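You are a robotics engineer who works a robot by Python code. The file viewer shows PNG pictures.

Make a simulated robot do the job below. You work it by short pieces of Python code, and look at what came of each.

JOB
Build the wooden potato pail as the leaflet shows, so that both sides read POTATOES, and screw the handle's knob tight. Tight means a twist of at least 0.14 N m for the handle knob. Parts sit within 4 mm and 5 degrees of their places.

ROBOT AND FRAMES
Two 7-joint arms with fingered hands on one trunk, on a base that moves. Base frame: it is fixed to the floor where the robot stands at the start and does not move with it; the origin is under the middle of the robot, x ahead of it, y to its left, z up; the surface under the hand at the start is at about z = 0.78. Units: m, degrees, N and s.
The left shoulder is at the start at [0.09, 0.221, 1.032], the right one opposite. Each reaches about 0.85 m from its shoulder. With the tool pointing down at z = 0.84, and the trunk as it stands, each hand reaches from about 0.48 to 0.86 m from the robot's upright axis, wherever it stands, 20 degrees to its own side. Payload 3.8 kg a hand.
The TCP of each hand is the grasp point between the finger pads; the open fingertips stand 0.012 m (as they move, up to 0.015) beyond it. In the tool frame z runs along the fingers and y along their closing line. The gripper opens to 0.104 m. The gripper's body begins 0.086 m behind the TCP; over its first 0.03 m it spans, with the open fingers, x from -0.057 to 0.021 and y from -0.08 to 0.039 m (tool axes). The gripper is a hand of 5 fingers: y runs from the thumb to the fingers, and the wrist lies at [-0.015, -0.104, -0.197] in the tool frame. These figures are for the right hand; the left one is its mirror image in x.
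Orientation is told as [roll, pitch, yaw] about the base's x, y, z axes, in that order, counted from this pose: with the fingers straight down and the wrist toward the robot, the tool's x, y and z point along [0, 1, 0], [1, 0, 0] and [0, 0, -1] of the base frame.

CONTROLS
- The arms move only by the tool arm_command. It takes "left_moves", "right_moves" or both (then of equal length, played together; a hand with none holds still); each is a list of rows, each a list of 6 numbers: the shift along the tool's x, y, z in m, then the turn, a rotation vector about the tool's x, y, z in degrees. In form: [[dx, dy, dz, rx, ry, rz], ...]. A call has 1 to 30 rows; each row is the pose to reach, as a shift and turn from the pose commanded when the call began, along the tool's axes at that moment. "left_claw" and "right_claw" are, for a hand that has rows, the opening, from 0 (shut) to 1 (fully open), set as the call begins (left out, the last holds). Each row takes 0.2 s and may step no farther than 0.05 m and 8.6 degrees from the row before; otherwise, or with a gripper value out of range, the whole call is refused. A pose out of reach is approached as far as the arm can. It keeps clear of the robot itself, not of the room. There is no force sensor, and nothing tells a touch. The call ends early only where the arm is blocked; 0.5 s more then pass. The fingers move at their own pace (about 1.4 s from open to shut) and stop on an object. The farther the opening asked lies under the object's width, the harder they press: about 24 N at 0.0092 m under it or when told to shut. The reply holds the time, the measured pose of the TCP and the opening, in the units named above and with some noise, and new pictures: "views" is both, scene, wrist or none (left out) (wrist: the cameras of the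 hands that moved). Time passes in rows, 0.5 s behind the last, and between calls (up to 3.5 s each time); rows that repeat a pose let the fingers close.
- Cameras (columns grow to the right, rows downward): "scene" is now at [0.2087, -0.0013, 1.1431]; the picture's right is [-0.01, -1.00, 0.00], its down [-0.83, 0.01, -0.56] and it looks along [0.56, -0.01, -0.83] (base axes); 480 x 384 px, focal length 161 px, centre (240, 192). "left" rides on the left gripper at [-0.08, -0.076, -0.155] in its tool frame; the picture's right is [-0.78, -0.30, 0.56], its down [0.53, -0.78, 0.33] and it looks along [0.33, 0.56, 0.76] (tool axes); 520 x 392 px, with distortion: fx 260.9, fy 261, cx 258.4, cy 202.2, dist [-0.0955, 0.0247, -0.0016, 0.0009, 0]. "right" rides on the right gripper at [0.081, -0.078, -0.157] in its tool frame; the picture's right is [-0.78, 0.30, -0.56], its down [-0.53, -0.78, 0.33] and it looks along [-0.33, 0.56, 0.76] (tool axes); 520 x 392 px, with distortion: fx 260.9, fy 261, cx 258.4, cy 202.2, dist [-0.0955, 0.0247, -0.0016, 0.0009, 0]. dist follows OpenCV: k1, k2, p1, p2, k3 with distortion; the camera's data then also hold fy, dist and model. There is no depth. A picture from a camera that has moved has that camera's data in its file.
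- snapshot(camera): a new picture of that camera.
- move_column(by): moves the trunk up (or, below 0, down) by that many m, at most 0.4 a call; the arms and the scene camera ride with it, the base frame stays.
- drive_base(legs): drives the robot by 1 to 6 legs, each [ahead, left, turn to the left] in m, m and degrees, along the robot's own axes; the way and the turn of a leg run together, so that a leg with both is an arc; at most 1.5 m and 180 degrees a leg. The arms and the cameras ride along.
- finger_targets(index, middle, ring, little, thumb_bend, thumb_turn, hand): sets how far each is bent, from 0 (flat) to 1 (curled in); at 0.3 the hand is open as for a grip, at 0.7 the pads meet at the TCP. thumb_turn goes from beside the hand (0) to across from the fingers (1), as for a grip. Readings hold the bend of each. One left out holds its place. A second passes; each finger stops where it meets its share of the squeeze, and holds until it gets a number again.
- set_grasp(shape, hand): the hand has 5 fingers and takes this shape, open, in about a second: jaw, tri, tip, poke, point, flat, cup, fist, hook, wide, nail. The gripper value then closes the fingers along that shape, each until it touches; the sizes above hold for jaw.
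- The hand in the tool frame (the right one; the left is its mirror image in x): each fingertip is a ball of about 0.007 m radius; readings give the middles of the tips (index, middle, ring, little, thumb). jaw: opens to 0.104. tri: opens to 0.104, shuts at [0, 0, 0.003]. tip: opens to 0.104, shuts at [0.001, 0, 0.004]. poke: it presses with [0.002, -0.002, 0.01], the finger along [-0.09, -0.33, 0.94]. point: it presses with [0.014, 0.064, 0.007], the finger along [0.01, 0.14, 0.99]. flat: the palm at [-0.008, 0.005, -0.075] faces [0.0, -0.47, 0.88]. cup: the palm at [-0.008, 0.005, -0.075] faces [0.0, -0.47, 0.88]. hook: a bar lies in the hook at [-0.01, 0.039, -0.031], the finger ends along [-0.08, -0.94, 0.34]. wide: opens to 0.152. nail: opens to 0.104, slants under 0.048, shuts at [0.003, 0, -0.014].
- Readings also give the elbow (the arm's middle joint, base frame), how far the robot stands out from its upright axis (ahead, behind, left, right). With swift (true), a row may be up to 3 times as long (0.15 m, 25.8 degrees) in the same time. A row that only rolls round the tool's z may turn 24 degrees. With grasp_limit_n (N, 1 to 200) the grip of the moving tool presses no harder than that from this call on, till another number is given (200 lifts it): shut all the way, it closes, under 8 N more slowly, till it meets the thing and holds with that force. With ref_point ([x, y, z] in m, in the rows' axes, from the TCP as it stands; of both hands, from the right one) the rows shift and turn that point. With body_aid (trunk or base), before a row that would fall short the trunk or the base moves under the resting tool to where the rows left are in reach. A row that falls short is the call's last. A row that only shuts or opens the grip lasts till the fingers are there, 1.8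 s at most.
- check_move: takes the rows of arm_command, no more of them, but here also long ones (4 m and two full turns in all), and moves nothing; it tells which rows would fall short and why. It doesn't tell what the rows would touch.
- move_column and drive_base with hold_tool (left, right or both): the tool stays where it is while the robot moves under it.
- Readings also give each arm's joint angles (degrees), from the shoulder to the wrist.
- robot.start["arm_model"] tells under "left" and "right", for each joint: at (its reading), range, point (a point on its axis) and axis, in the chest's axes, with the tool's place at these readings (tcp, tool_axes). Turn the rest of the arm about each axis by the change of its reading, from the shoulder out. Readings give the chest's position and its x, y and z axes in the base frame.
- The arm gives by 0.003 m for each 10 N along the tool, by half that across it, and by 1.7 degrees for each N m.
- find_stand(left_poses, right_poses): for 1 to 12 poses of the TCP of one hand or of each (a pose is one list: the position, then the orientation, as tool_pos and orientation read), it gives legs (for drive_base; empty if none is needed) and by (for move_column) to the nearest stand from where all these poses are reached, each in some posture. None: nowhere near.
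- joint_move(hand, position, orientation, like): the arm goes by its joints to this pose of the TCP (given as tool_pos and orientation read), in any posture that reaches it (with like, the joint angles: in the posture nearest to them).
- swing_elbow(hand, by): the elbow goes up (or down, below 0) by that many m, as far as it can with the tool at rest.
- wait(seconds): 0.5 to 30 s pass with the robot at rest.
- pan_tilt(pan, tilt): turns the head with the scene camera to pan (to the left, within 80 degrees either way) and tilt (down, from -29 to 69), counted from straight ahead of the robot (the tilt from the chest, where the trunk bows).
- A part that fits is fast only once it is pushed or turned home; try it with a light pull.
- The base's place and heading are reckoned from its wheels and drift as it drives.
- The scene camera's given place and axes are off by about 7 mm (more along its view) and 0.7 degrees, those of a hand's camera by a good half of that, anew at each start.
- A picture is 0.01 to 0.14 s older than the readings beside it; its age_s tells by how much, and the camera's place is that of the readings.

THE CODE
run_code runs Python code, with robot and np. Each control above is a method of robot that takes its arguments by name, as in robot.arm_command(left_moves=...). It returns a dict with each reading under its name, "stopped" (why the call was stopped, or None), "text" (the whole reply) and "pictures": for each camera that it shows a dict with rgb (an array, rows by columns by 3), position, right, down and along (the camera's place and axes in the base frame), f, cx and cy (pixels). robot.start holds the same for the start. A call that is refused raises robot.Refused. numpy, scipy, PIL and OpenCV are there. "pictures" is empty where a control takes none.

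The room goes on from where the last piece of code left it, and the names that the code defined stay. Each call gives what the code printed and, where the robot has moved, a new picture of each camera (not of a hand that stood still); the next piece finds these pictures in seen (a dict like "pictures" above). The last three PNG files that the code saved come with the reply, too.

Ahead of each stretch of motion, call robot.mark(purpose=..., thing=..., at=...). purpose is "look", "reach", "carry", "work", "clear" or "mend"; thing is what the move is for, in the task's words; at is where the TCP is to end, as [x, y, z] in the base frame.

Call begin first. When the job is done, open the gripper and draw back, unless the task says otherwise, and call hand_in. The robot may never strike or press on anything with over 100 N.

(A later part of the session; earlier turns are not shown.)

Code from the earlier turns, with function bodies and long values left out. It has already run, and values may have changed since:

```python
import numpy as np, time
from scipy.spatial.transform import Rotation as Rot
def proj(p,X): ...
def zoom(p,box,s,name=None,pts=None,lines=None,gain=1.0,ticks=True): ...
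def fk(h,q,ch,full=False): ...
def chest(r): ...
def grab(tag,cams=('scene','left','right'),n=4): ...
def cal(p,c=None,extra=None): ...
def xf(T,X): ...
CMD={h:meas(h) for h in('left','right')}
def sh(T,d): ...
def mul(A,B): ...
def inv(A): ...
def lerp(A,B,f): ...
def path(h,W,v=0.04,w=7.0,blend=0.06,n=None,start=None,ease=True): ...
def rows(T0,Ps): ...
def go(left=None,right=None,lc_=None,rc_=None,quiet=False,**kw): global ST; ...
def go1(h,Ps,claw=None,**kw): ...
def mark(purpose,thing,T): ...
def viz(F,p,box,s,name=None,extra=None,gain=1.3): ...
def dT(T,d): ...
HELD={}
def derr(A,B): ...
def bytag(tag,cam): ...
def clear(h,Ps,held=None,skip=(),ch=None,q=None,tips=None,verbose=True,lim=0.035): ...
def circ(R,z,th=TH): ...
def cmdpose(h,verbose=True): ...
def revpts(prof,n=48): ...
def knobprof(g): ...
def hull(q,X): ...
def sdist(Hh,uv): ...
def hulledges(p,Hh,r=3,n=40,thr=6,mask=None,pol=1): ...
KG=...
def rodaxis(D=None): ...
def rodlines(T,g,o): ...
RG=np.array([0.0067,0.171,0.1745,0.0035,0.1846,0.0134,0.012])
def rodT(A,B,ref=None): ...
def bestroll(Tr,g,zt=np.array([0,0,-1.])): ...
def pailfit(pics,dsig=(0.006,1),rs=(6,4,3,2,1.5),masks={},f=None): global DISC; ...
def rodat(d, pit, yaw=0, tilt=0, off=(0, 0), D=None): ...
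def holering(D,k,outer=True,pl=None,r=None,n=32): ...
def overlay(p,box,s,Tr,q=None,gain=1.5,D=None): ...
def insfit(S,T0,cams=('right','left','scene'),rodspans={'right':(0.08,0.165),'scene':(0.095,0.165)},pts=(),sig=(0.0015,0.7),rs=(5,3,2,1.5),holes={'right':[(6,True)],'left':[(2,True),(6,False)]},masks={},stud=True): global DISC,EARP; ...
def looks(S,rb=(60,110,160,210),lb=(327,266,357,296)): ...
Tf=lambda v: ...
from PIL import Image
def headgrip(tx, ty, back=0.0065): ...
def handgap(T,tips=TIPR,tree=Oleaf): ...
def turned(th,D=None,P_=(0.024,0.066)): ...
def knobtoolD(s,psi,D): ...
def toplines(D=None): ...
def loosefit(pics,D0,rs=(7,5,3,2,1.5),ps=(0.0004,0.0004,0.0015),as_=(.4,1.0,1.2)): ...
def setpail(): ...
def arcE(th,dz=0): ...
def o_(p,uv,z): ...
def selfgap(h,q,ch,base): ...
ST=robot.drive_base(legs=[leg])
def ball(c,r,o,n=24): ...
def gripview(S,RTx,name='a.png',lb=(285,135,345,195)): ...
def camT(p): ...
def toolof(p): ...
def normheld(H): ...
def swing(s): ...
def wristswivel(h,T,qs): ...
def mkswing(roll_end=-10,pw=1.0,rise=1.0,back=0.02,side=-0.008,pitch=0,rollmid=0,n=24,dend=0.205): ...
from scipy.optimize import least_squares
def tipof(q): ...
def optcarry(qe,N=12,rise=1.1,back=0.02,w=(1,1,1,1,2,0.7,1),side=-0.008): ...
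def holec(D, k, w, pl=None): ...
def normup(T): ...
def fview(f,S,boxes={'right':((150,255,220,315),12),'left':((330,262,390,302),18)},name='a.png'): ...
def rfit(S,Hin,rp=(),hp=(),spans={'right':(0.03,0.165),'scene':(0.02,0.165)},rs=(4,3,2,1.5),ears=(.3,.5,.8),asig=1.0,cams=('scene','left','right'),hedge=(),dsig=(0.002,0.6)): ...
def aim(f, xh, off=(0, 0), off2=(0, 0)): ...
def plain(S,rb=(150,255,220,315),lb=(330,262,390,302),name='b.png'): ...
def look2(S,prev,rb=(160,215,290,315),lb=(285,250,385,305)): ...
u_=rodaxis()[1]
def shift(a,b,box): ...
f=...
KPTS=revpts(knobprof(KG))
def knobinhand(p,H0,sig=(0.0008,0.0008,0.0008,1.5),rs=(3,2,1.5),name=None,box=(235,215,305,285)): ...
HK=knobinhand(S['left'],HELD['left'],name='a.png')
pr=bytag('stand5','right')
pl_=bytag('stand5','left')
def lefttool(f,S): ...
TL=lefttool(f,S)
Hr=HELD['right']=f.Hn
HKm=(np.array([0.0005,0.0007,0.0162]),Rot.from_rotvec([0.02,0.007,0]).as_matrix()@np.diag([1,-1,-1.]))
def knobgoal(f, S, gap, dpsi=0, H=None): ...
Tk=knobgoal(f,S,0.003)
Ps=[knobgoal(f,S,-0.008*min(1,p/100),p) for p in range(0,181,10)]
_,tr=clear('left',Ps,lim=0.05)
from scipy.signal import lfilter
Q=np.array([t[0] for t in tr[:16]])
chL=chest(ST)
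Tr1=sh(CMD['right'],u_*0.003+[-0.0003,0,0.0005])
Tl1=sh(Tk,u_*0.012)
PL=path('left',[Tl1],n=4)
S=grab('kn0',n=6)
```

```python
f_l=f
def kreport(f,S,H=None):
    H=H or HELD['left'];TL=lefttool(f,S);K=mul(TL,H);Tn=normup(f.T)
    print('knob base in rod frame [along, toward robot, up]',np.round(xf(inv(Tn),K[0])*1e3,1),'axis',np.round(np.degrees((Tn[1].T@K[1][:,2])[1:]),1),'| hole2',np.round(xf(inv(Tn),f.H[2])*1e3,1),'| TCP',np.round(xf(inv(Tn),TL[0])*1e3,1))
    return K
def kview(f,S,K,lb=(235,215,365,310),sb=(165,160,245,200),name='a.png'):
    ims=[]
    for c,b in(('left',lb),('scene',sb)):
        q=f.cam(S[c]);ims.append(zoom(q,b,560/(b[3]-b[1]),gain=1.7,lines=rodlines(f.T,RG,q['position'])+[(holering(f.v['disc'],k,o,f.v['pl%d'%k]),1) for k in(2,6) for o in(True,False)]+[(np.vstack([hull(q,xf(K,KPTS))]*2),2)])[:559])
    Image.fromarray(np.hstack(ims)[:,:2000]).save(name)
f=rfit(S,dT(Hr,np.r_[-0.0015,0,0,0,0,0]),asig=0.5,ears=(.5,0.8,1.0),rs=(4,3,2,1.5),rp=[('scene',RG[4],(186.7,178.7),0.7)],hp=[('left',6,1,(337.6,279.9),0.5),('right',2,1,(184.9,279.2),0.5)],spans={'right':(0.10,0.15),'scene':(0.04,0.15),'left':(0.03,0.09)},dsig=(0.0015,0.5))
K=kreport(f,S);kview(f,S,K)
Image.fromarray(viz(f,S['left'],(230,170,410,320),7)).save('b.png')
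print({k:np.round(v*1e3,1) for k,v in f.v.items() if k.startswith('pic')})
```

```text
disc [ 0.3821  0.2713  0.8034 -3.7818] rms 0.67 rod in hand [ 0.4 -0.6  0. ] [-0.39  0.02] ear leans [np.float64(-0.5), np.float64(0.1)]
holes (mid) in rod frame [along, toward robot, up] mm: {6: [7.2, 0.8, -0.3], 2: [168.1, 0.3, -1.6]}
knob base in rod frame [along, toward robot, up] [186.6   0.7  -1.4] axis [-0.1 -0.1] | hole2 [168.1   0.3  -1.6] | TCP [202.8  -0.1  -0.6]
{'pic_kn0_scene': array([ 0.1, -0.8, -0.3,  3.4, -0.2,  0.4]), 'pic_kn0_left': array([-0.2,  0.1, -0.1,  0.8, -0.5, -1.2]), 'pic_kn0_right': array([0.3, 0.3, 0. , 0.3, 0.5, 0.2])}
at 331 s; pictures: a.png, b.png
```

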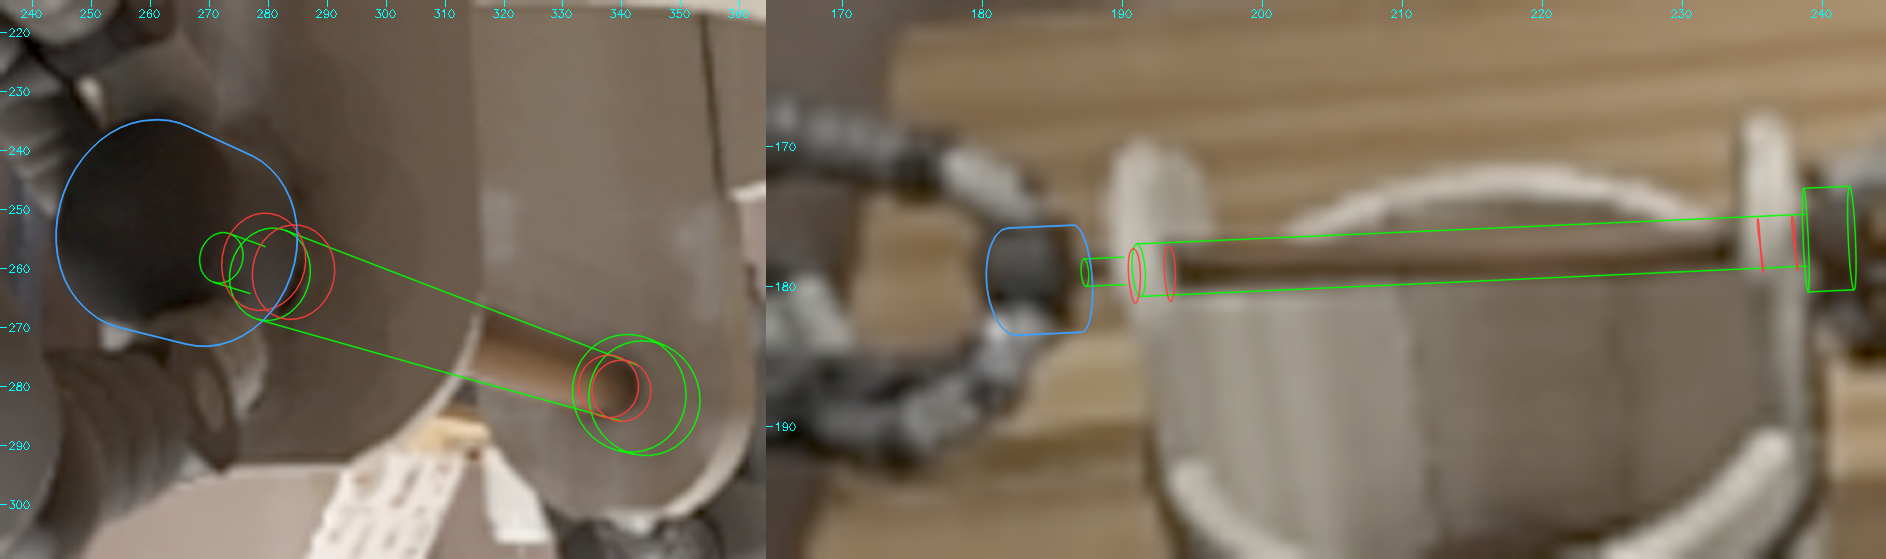

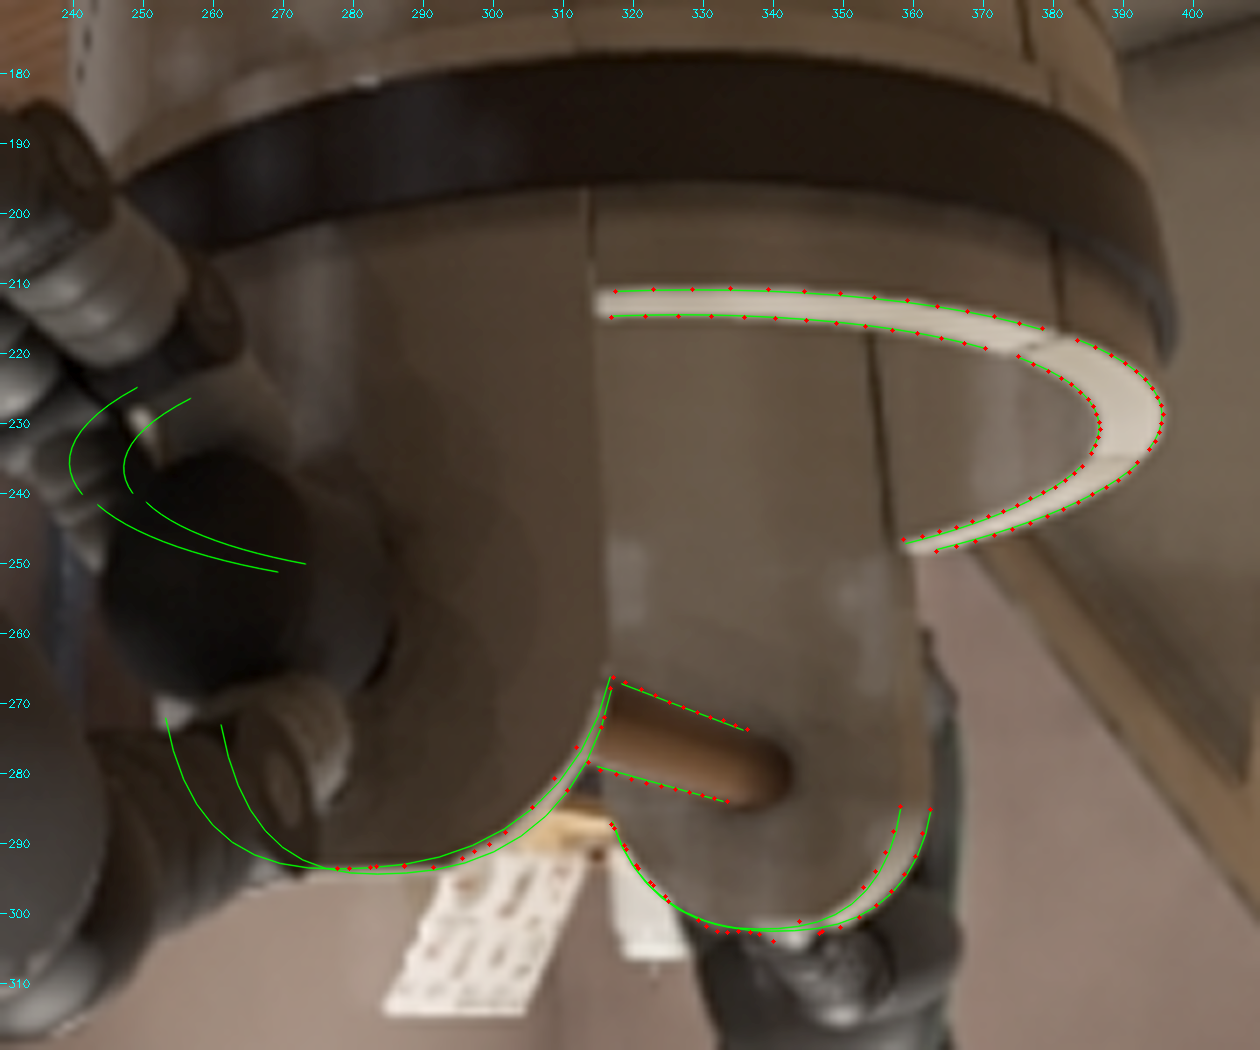

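```python
Hr=HELD['right']=f.Hn
Ta=sh(CMD['left'],[0.0006,0,0.0005]);Tc=sh(Ta,-u_*0.0055)
mark('work','handle knob onto the stud',Tc)
go1('left',[lerp(Ta,Tc,0.15),lerp(Ta,Tc,0.55),Tc])
print(ST['left_fingertips'])
S=grab('kn1',n=6)
def look3(S,prev,lb=(235,215,375,310),rb=(160,215,290,315)):
    Image.fromarray(np.hstack([zoom(p,lb,7,gain=1.8) for p in(bytag(prev,'left'),S['left'])])[:,:2000]).save('b.png')
    Image.fromarray(np.vstack([zoom(p,(160,160,260,200),16,gain=1.5) for p in(bytag(prev,'scene'),S['scene'])])).save('c.png')
look3(S,'kn0')
```

```text
t 331.8 stopped None base [-0.2025, 0.2553, -6.8] chest [-0.2113, 0.2585, 1.2238]
  left [0.3912, 0.3816, 0.995] [87.0, 67.9, 173.0] open 0.0216 err mm [ 0.4 -0.1 -1. ] deg [ 0.1  0.1 -0.1] q [81.5, 40.0, -89.1, 44.4, 142.4, -90.4, 102.5]
[[-0.0077, 0.0177, 0.0033], [0.0088, 0.0152, 0.0031], [0.0248, -0.0046, -0.0668], [0.0364, -0.0056, -0.0702], [0.0006, -0.0171, 0.0014]]
at 332 s; pictures: scene, left, b.png, c.png
```

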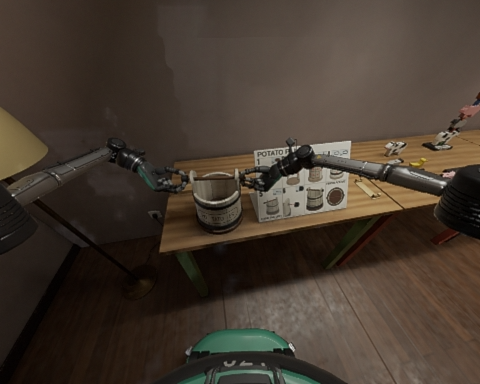

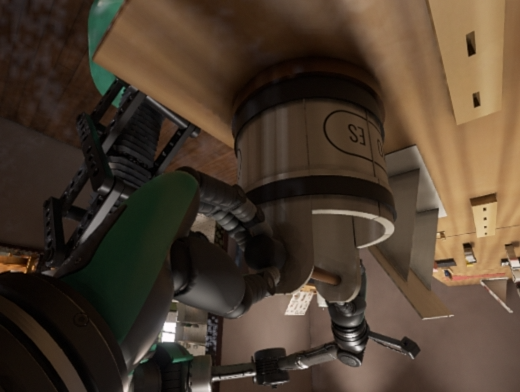

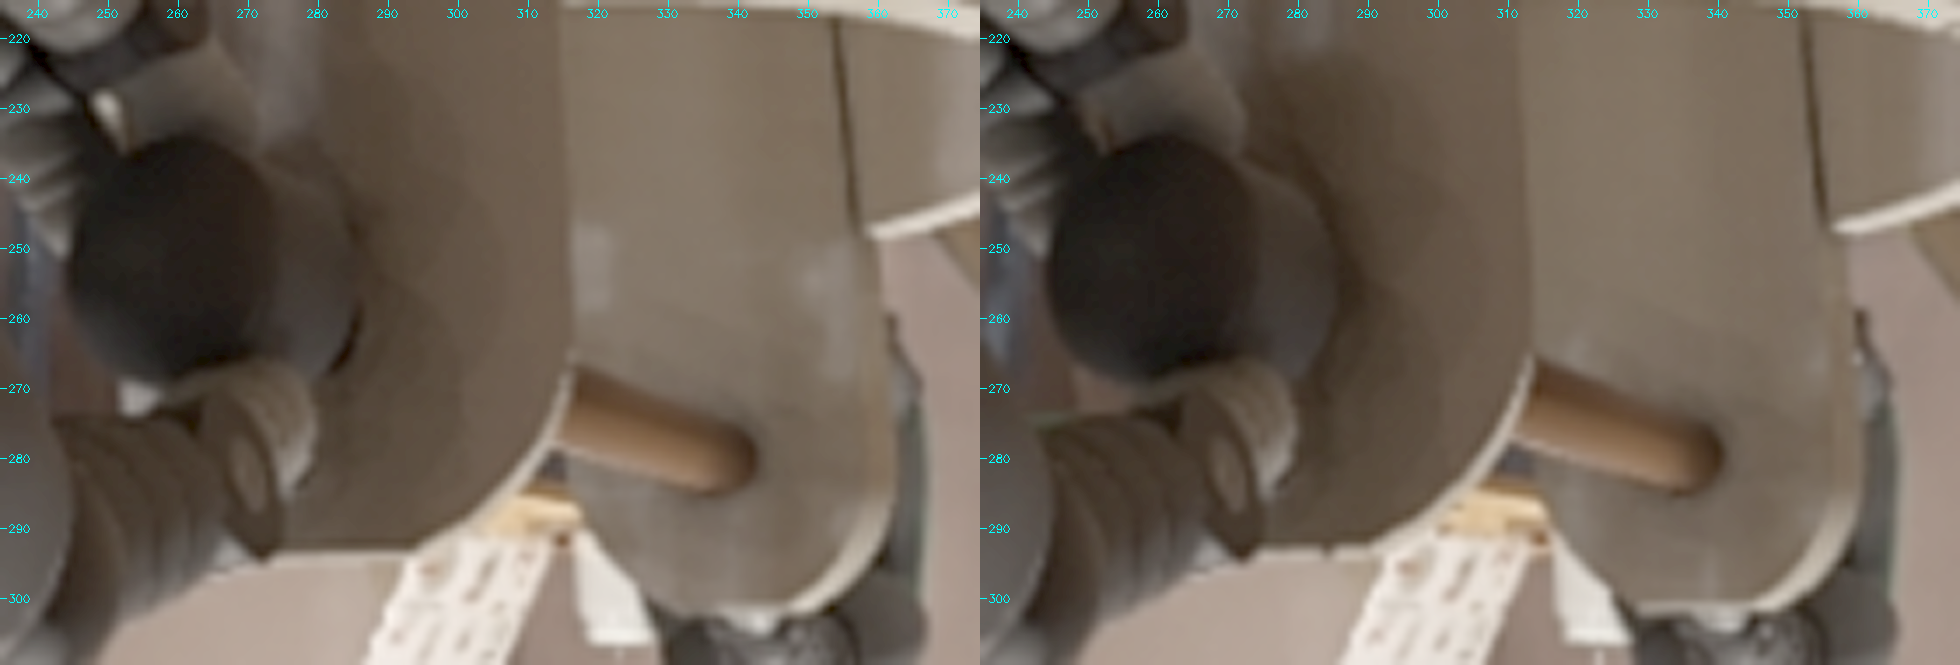

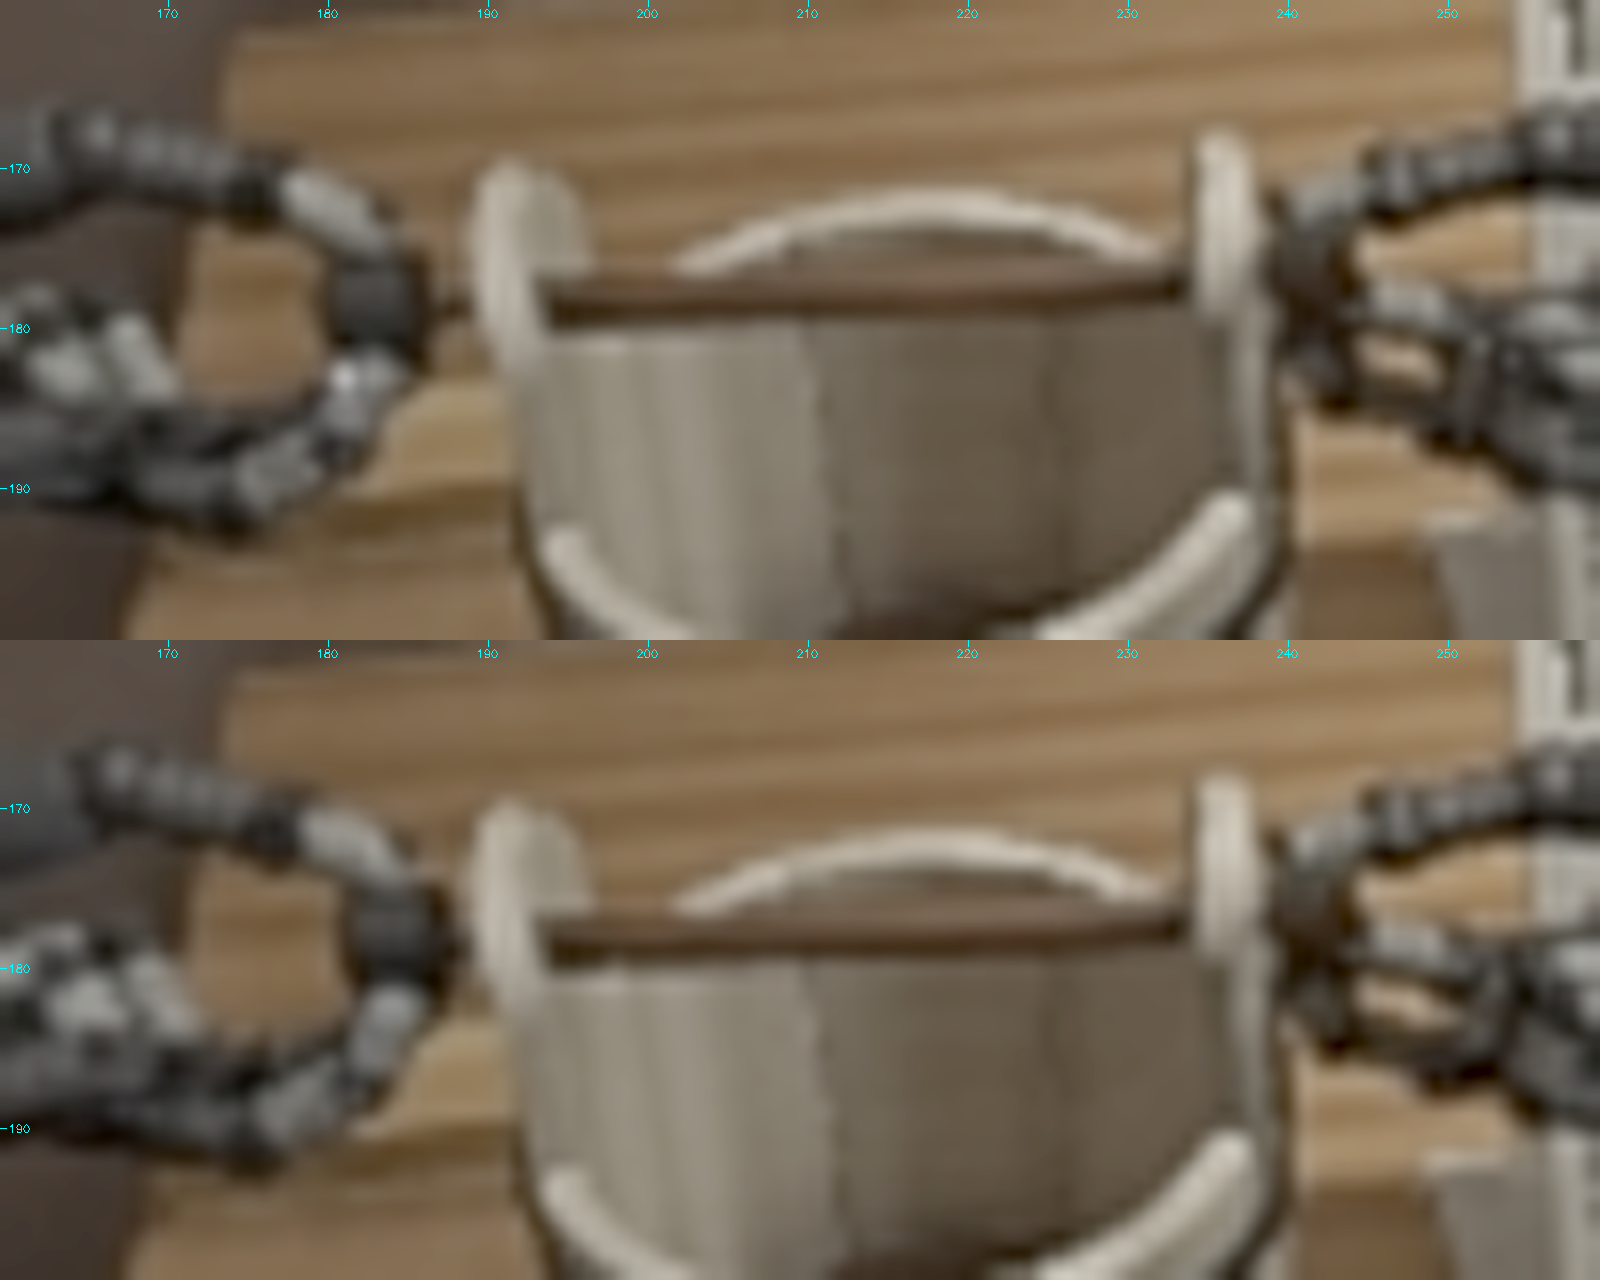

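```python
def loads(a,b):
    L0,L1,R0_,R1_=bytag(a,'left'),bytag(b,'left'),bytag(a,'right'),bytag(b,'right')
    print('left: thumb',shift(L0,L1,(258,266,280,290)),'index',shift(L0,L1,(240,205,270,234)),'knob top',shift(L0,L1,(250,229,272,242)),'| right: thumb',shift(R0_,R1_,(243,272,256,288)),'head',shift(R0_,R1_,(238,236,272,262)),'leaflet',shift(R0_,R1_,(120,110,200,160)),'ear6',shift(R0_,R1_,(200,255,232,295)),'ear2',shift(R0_,R1_,(158,260,200,308)))
loads('kn0','kn1')
f=rfit(S,Hr,asig=0.4,ears=(.5,0.8,1.0),rs=(4,3,2,1.5),hp=[('left',6,1,(335.6,279.5),0.5),('right',2,1,(184.9,279.2),0.5)],spans={'right':(0.10,0.15),'scene':(0.04,0.15),'left':(0.03,0.09)},dsig=(0.0015,0.5))
K=kreport(f,S);kview(f,S,K)
```

```text
left: thumb (0.0, 0.0, 0.98) index (0.0, 0.0, 0.83) knob top (-0.125, 0.0, 0.74) | right: thumb (0.125, -0.375, 0.99) head (0.25, 0.0, 0.94) leaflet (-0.125, -0.125, 0.99) ear6 (0.125, 0.0, 0.99) ear2 (0.0, -0.125, 0.97)
disc [ 0.3821  0.2715  0.8034 -3.7843] rms 0.71 rod in hand [ 0.  -0.5 -0.1] [-0.07  0.08] ear leans [np.float64(-0.4), np.float64(0.2)]
holes (mid) in rod frame [along, toward robot, up] mm: {6: [7.4, 1.3, -0.5], 2: [168.8, 1.1, -1.5]}
knob base in rod frame [along, toward robot, up] [182.2  -0.4  -1.3] axis [-0.2 -0.1] | hole2 [168.8   1.1  -1.5] | TCP [198.4  -1.2  -0.5]
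at 332 s; pictures: a.png
```

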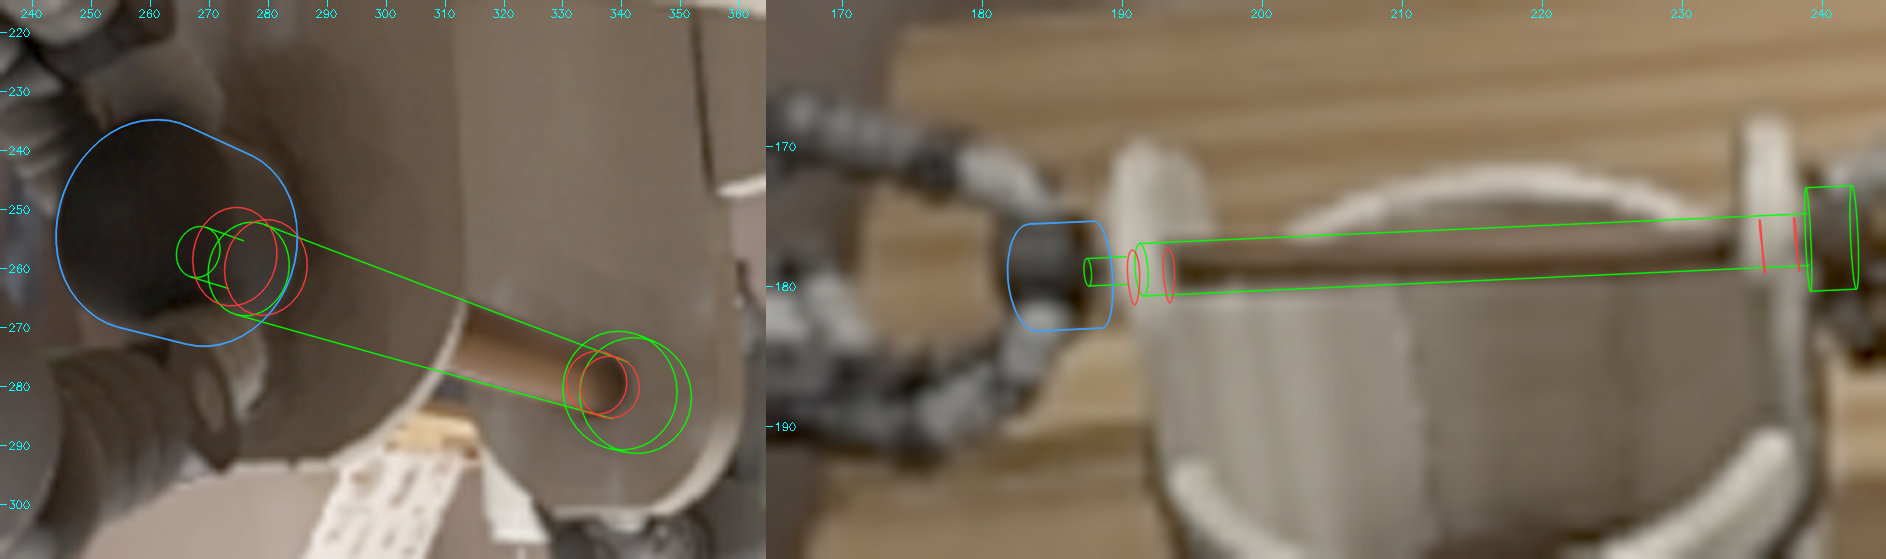

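```python
Tc=sh(CMD['left'],-u_*0.0035+[-0.0003,0,0.0002])
mark('work','handle knob onto the stud',Tc)
go1('left',path('left',[Tc],n=2))
S=grab('kn2',n=6)
look3(S,'kn1');loads('kn0','kn2')
f=rfit(S,Hr,asig=0.4,ears=(.5,0.8,1.0),rs=(4,3,2,1.5),hp=[('right',2,1,(184.9,279.2),0.5)],spans={'right':(0.10,0.15),'scene':(0.04,0.15),'left':(0.03,0.09)},dsig=(0.0015,0.5))
K=kreport(f,S);kview(f,S,K)
```

```text
t 332.4 stopped None base [-0.2025, 0.2553, -6.8] chest [-0.2114, 0.2586, 1.2238]
  left [0.3912, 0.3798, 0.9949] [86.9, 67.9, 173.0] open 0.0215 err mm [ 0.9  1.5 -1.3] deg [ 0.2  0.1 -0. ] q [81.5, 39.9, -89.0, 44.7, 142.3, -90.1, 102.8]
left: thumb (-0.875, 0.375, 0.95) index (0.0, 0.0, 0.75) knob top (-0.125, 0.0, 0.56) | right: thumb (0.125, -0.25, 0.99) head (0.375, 0.0, 0.95) leaflet (-0.75, 2.375, 0.92) ear6 (0.5, 0.25, 0.98) ear2 (0.375, 0.25, 0.96)
disc [ 0.3819  0.2714  0.803  -3.8074] rms 0.68 rod in hand [ 0.  -0.2  0.2] [-0.11  0.19] ear leans [np.float64(-0.1), np.float64(-0.1)]
holes (mid) in rod frame [along, toward robot, up] mm: {6: [7.3, 1.1, -0.7], 2: [168.8, 0.3, -1.5]}
knob base in rod frame [along, toward robot, up] [182.4  -0.4  -1.4] axis [-0.1 -0.1] | hole2 [168.8   0.3  -1.5] | TCP [198.6  -1.1  -0.7]
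at 332 s; pictures: scene, b.png, c.png, a.png
```

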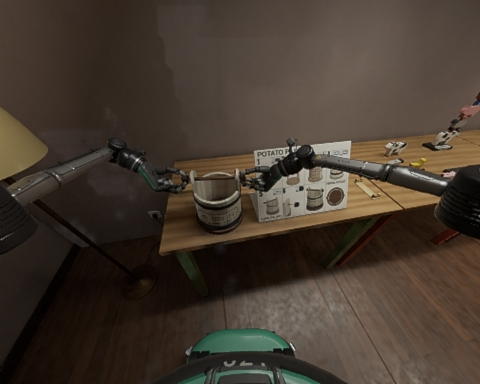

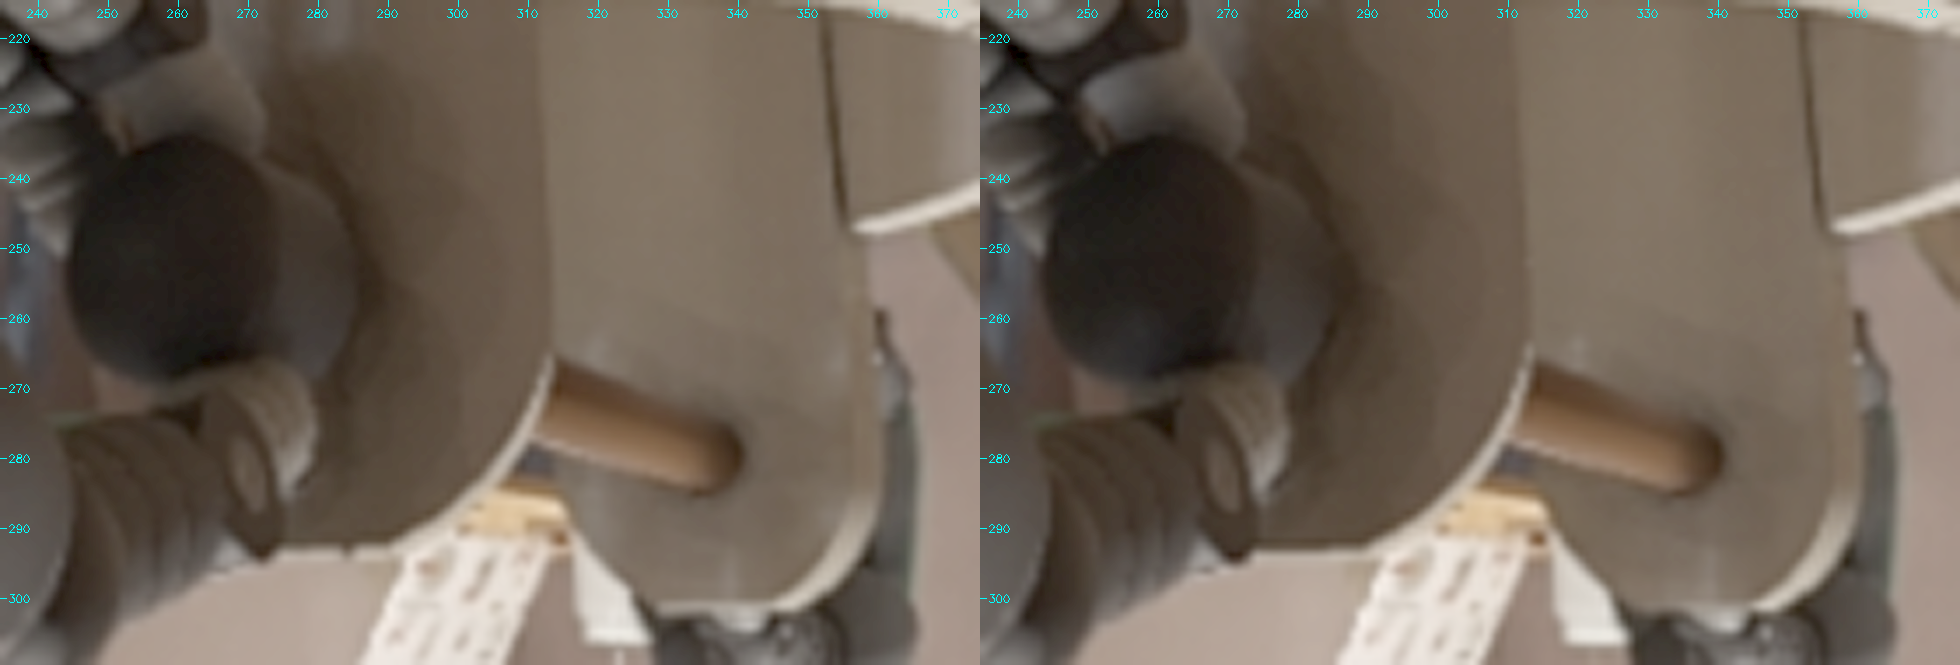

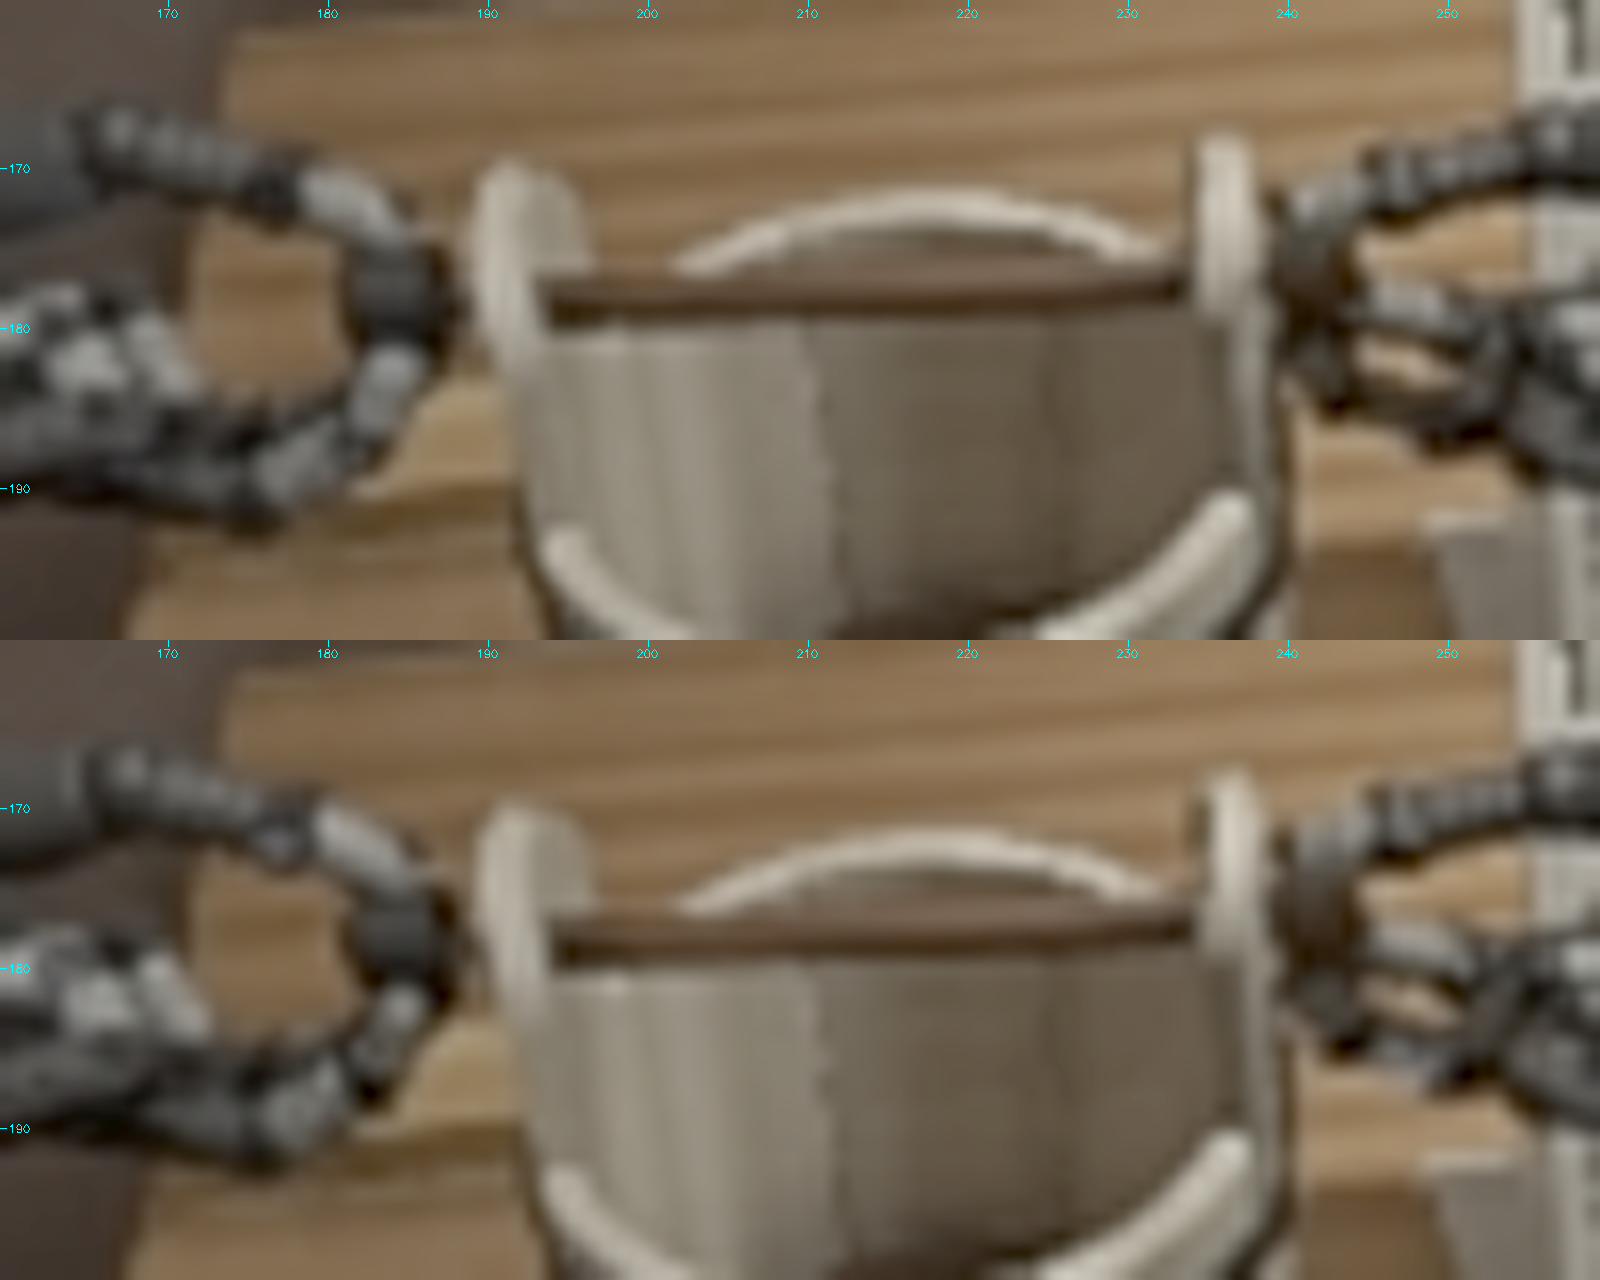

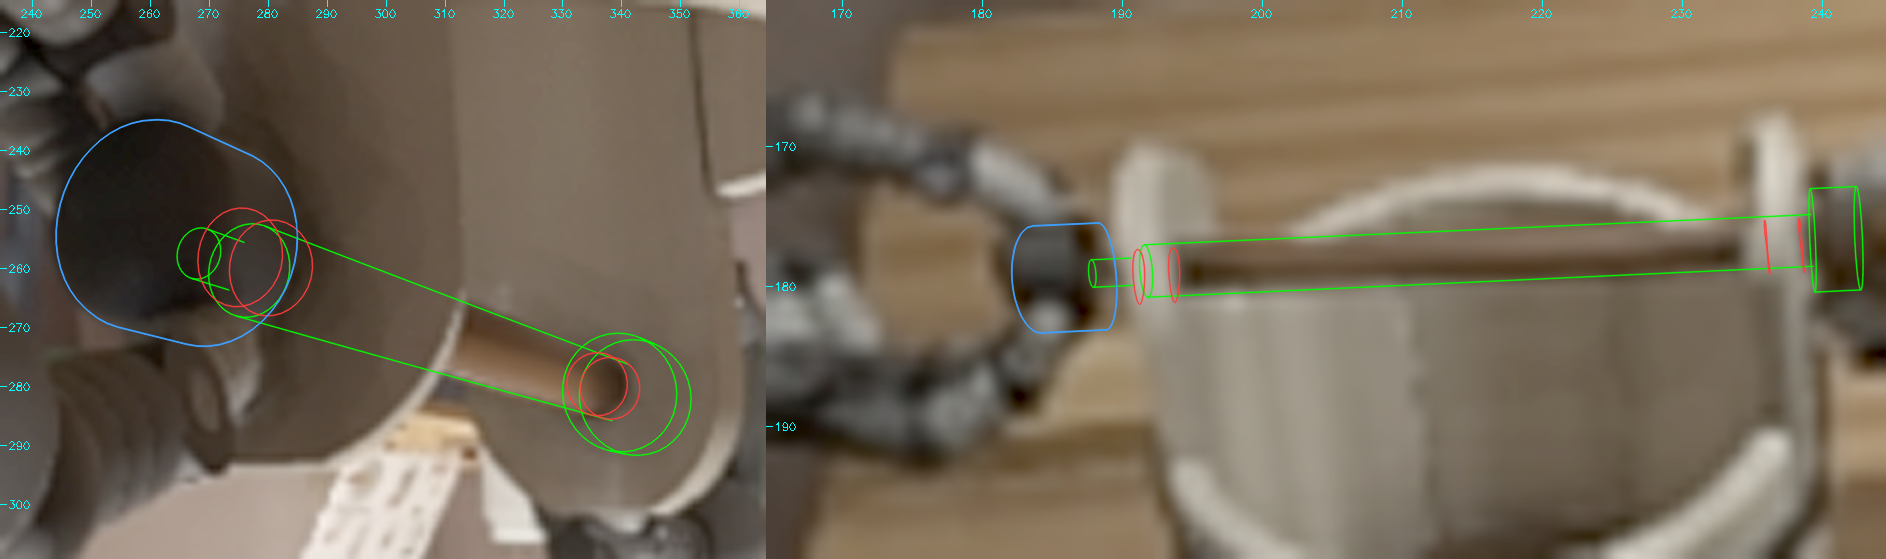

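```python
u_=rodaxis()[1];print(u_,f.T[1][:,0])
PSI=-112.0
def rollrows(T0,dpsi,adv=0,n=None,c=None,ease=True,off=(0,0,0),a=None):
    c=xf(T0,HELD['left'][0] if c is None else c);a=-u_ if a is None else a
    n=n or int(np.ceil(abs(dpsi)/8.4))
    w=np.ones(n)
    if ease and n>=5:w[[0,-1]]=0.55
    out=[]
    for s in np.cumsum(w)/w.sum():
        R=Rot.from_rotvec(a*np.radians(dpsi*s)).as_matrix();out.append((c+R@(T0[0]-c)+a*adv*s+np.array(off)*s,R@T0[1]))
    return out
P=rollrows(CMD['left'],75,adv=0.0,n=10)
print(np.round(rows(CMD['left'],P)[-1],4))
mark('work','screw the handle knob',P[-1])
go1('left',P);PSI+=75
print(ST['left_fingertips'],ST['right_tool_pos'],ST['right_orientation'])
S=grab('kn3',n=6)
look3(S,'kn2',lb=(200,205,340,330));loads('kn0','kn3')
f=rfit(S,Hr,asig=0.4,ears=(.5,0.8,1.0),rs=(5,4,3,2,1.5),hp=[('right',2,1,(184.9,279.2),0.7)],spans={'right':(0.10,0.15),'scene':(0.04,0.15)},dsig=(0.0015,0.5))
K=kreport(f,S);kview(f,S,K,lb=(215,215,345,330))
```

```text
[0.0654 0.9979 0.    ] [0.0693 0.9976 0.0022]
[ 0.0013  0.0003  0.      0.0792 -1.3633 74.9876]
t 334.8 stopped None base [-0.2025, 0.2554, -6.8] chest [-0.2112, 0.2587, 1.2237]
  left [0.3885, 0.3773, 0.9958] [-89.1, 36.9, -2.5] open 0.022 err mm [-0.5 -1.  -0.7] deg [ 0.1 -0.1 -0.2] q [56.0, 63.1, -68.0, 86.0, 144.8, -32.9, 39.6]
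[[-0.0077, 0.0177, 0.0033], [0.0088, 0.0152, 0.0031], [0.0248, -0.0046, -0.0668], [0.0364, -0.0056, -0.0702], [0.0004, -0.0172, 0.002]] [0.3731, 0.1736, 0.9946] [92.0, 79.8, -5.3]
left: thumb (-1.0, 0.25, 0.6) index (0.0, 0.25, 0.48) knob top (-0.75, 0.0, 0.27) | right: thumb (0.125, -0.375, 0.99) head (0.5, -0.25, 0.94) leaflet (-0.375, 0.25, 0.98) ear6 (-0.25, -0.25, 0.95) ear2 (-1.375, 0.375, 0.67)
disc [ 0.3814  0.2718  0.8035 -3.9233] rms 0.58 rod in hand [-0.  -0.5  0.2] [-0.16 -0.1 ] ear leans [np.float64(-0.6), np.float64(0.2)]
holes (mid) in rod frame [along, toward robot, up] mm: {6: [7.9, 1.3, -1.0], 2: [168.6, 0.9, -1.5]}
knob base in rod frame [along, toward robot, up] [177.5   0.2  -1.2] axis [-0.1  0.1] | hole2 [168.6   0.9  -1.5] | TCP [193.7   0.7  -0.2]
at 335 s; pictures: scene, left, b.png, c.png, a.png
```

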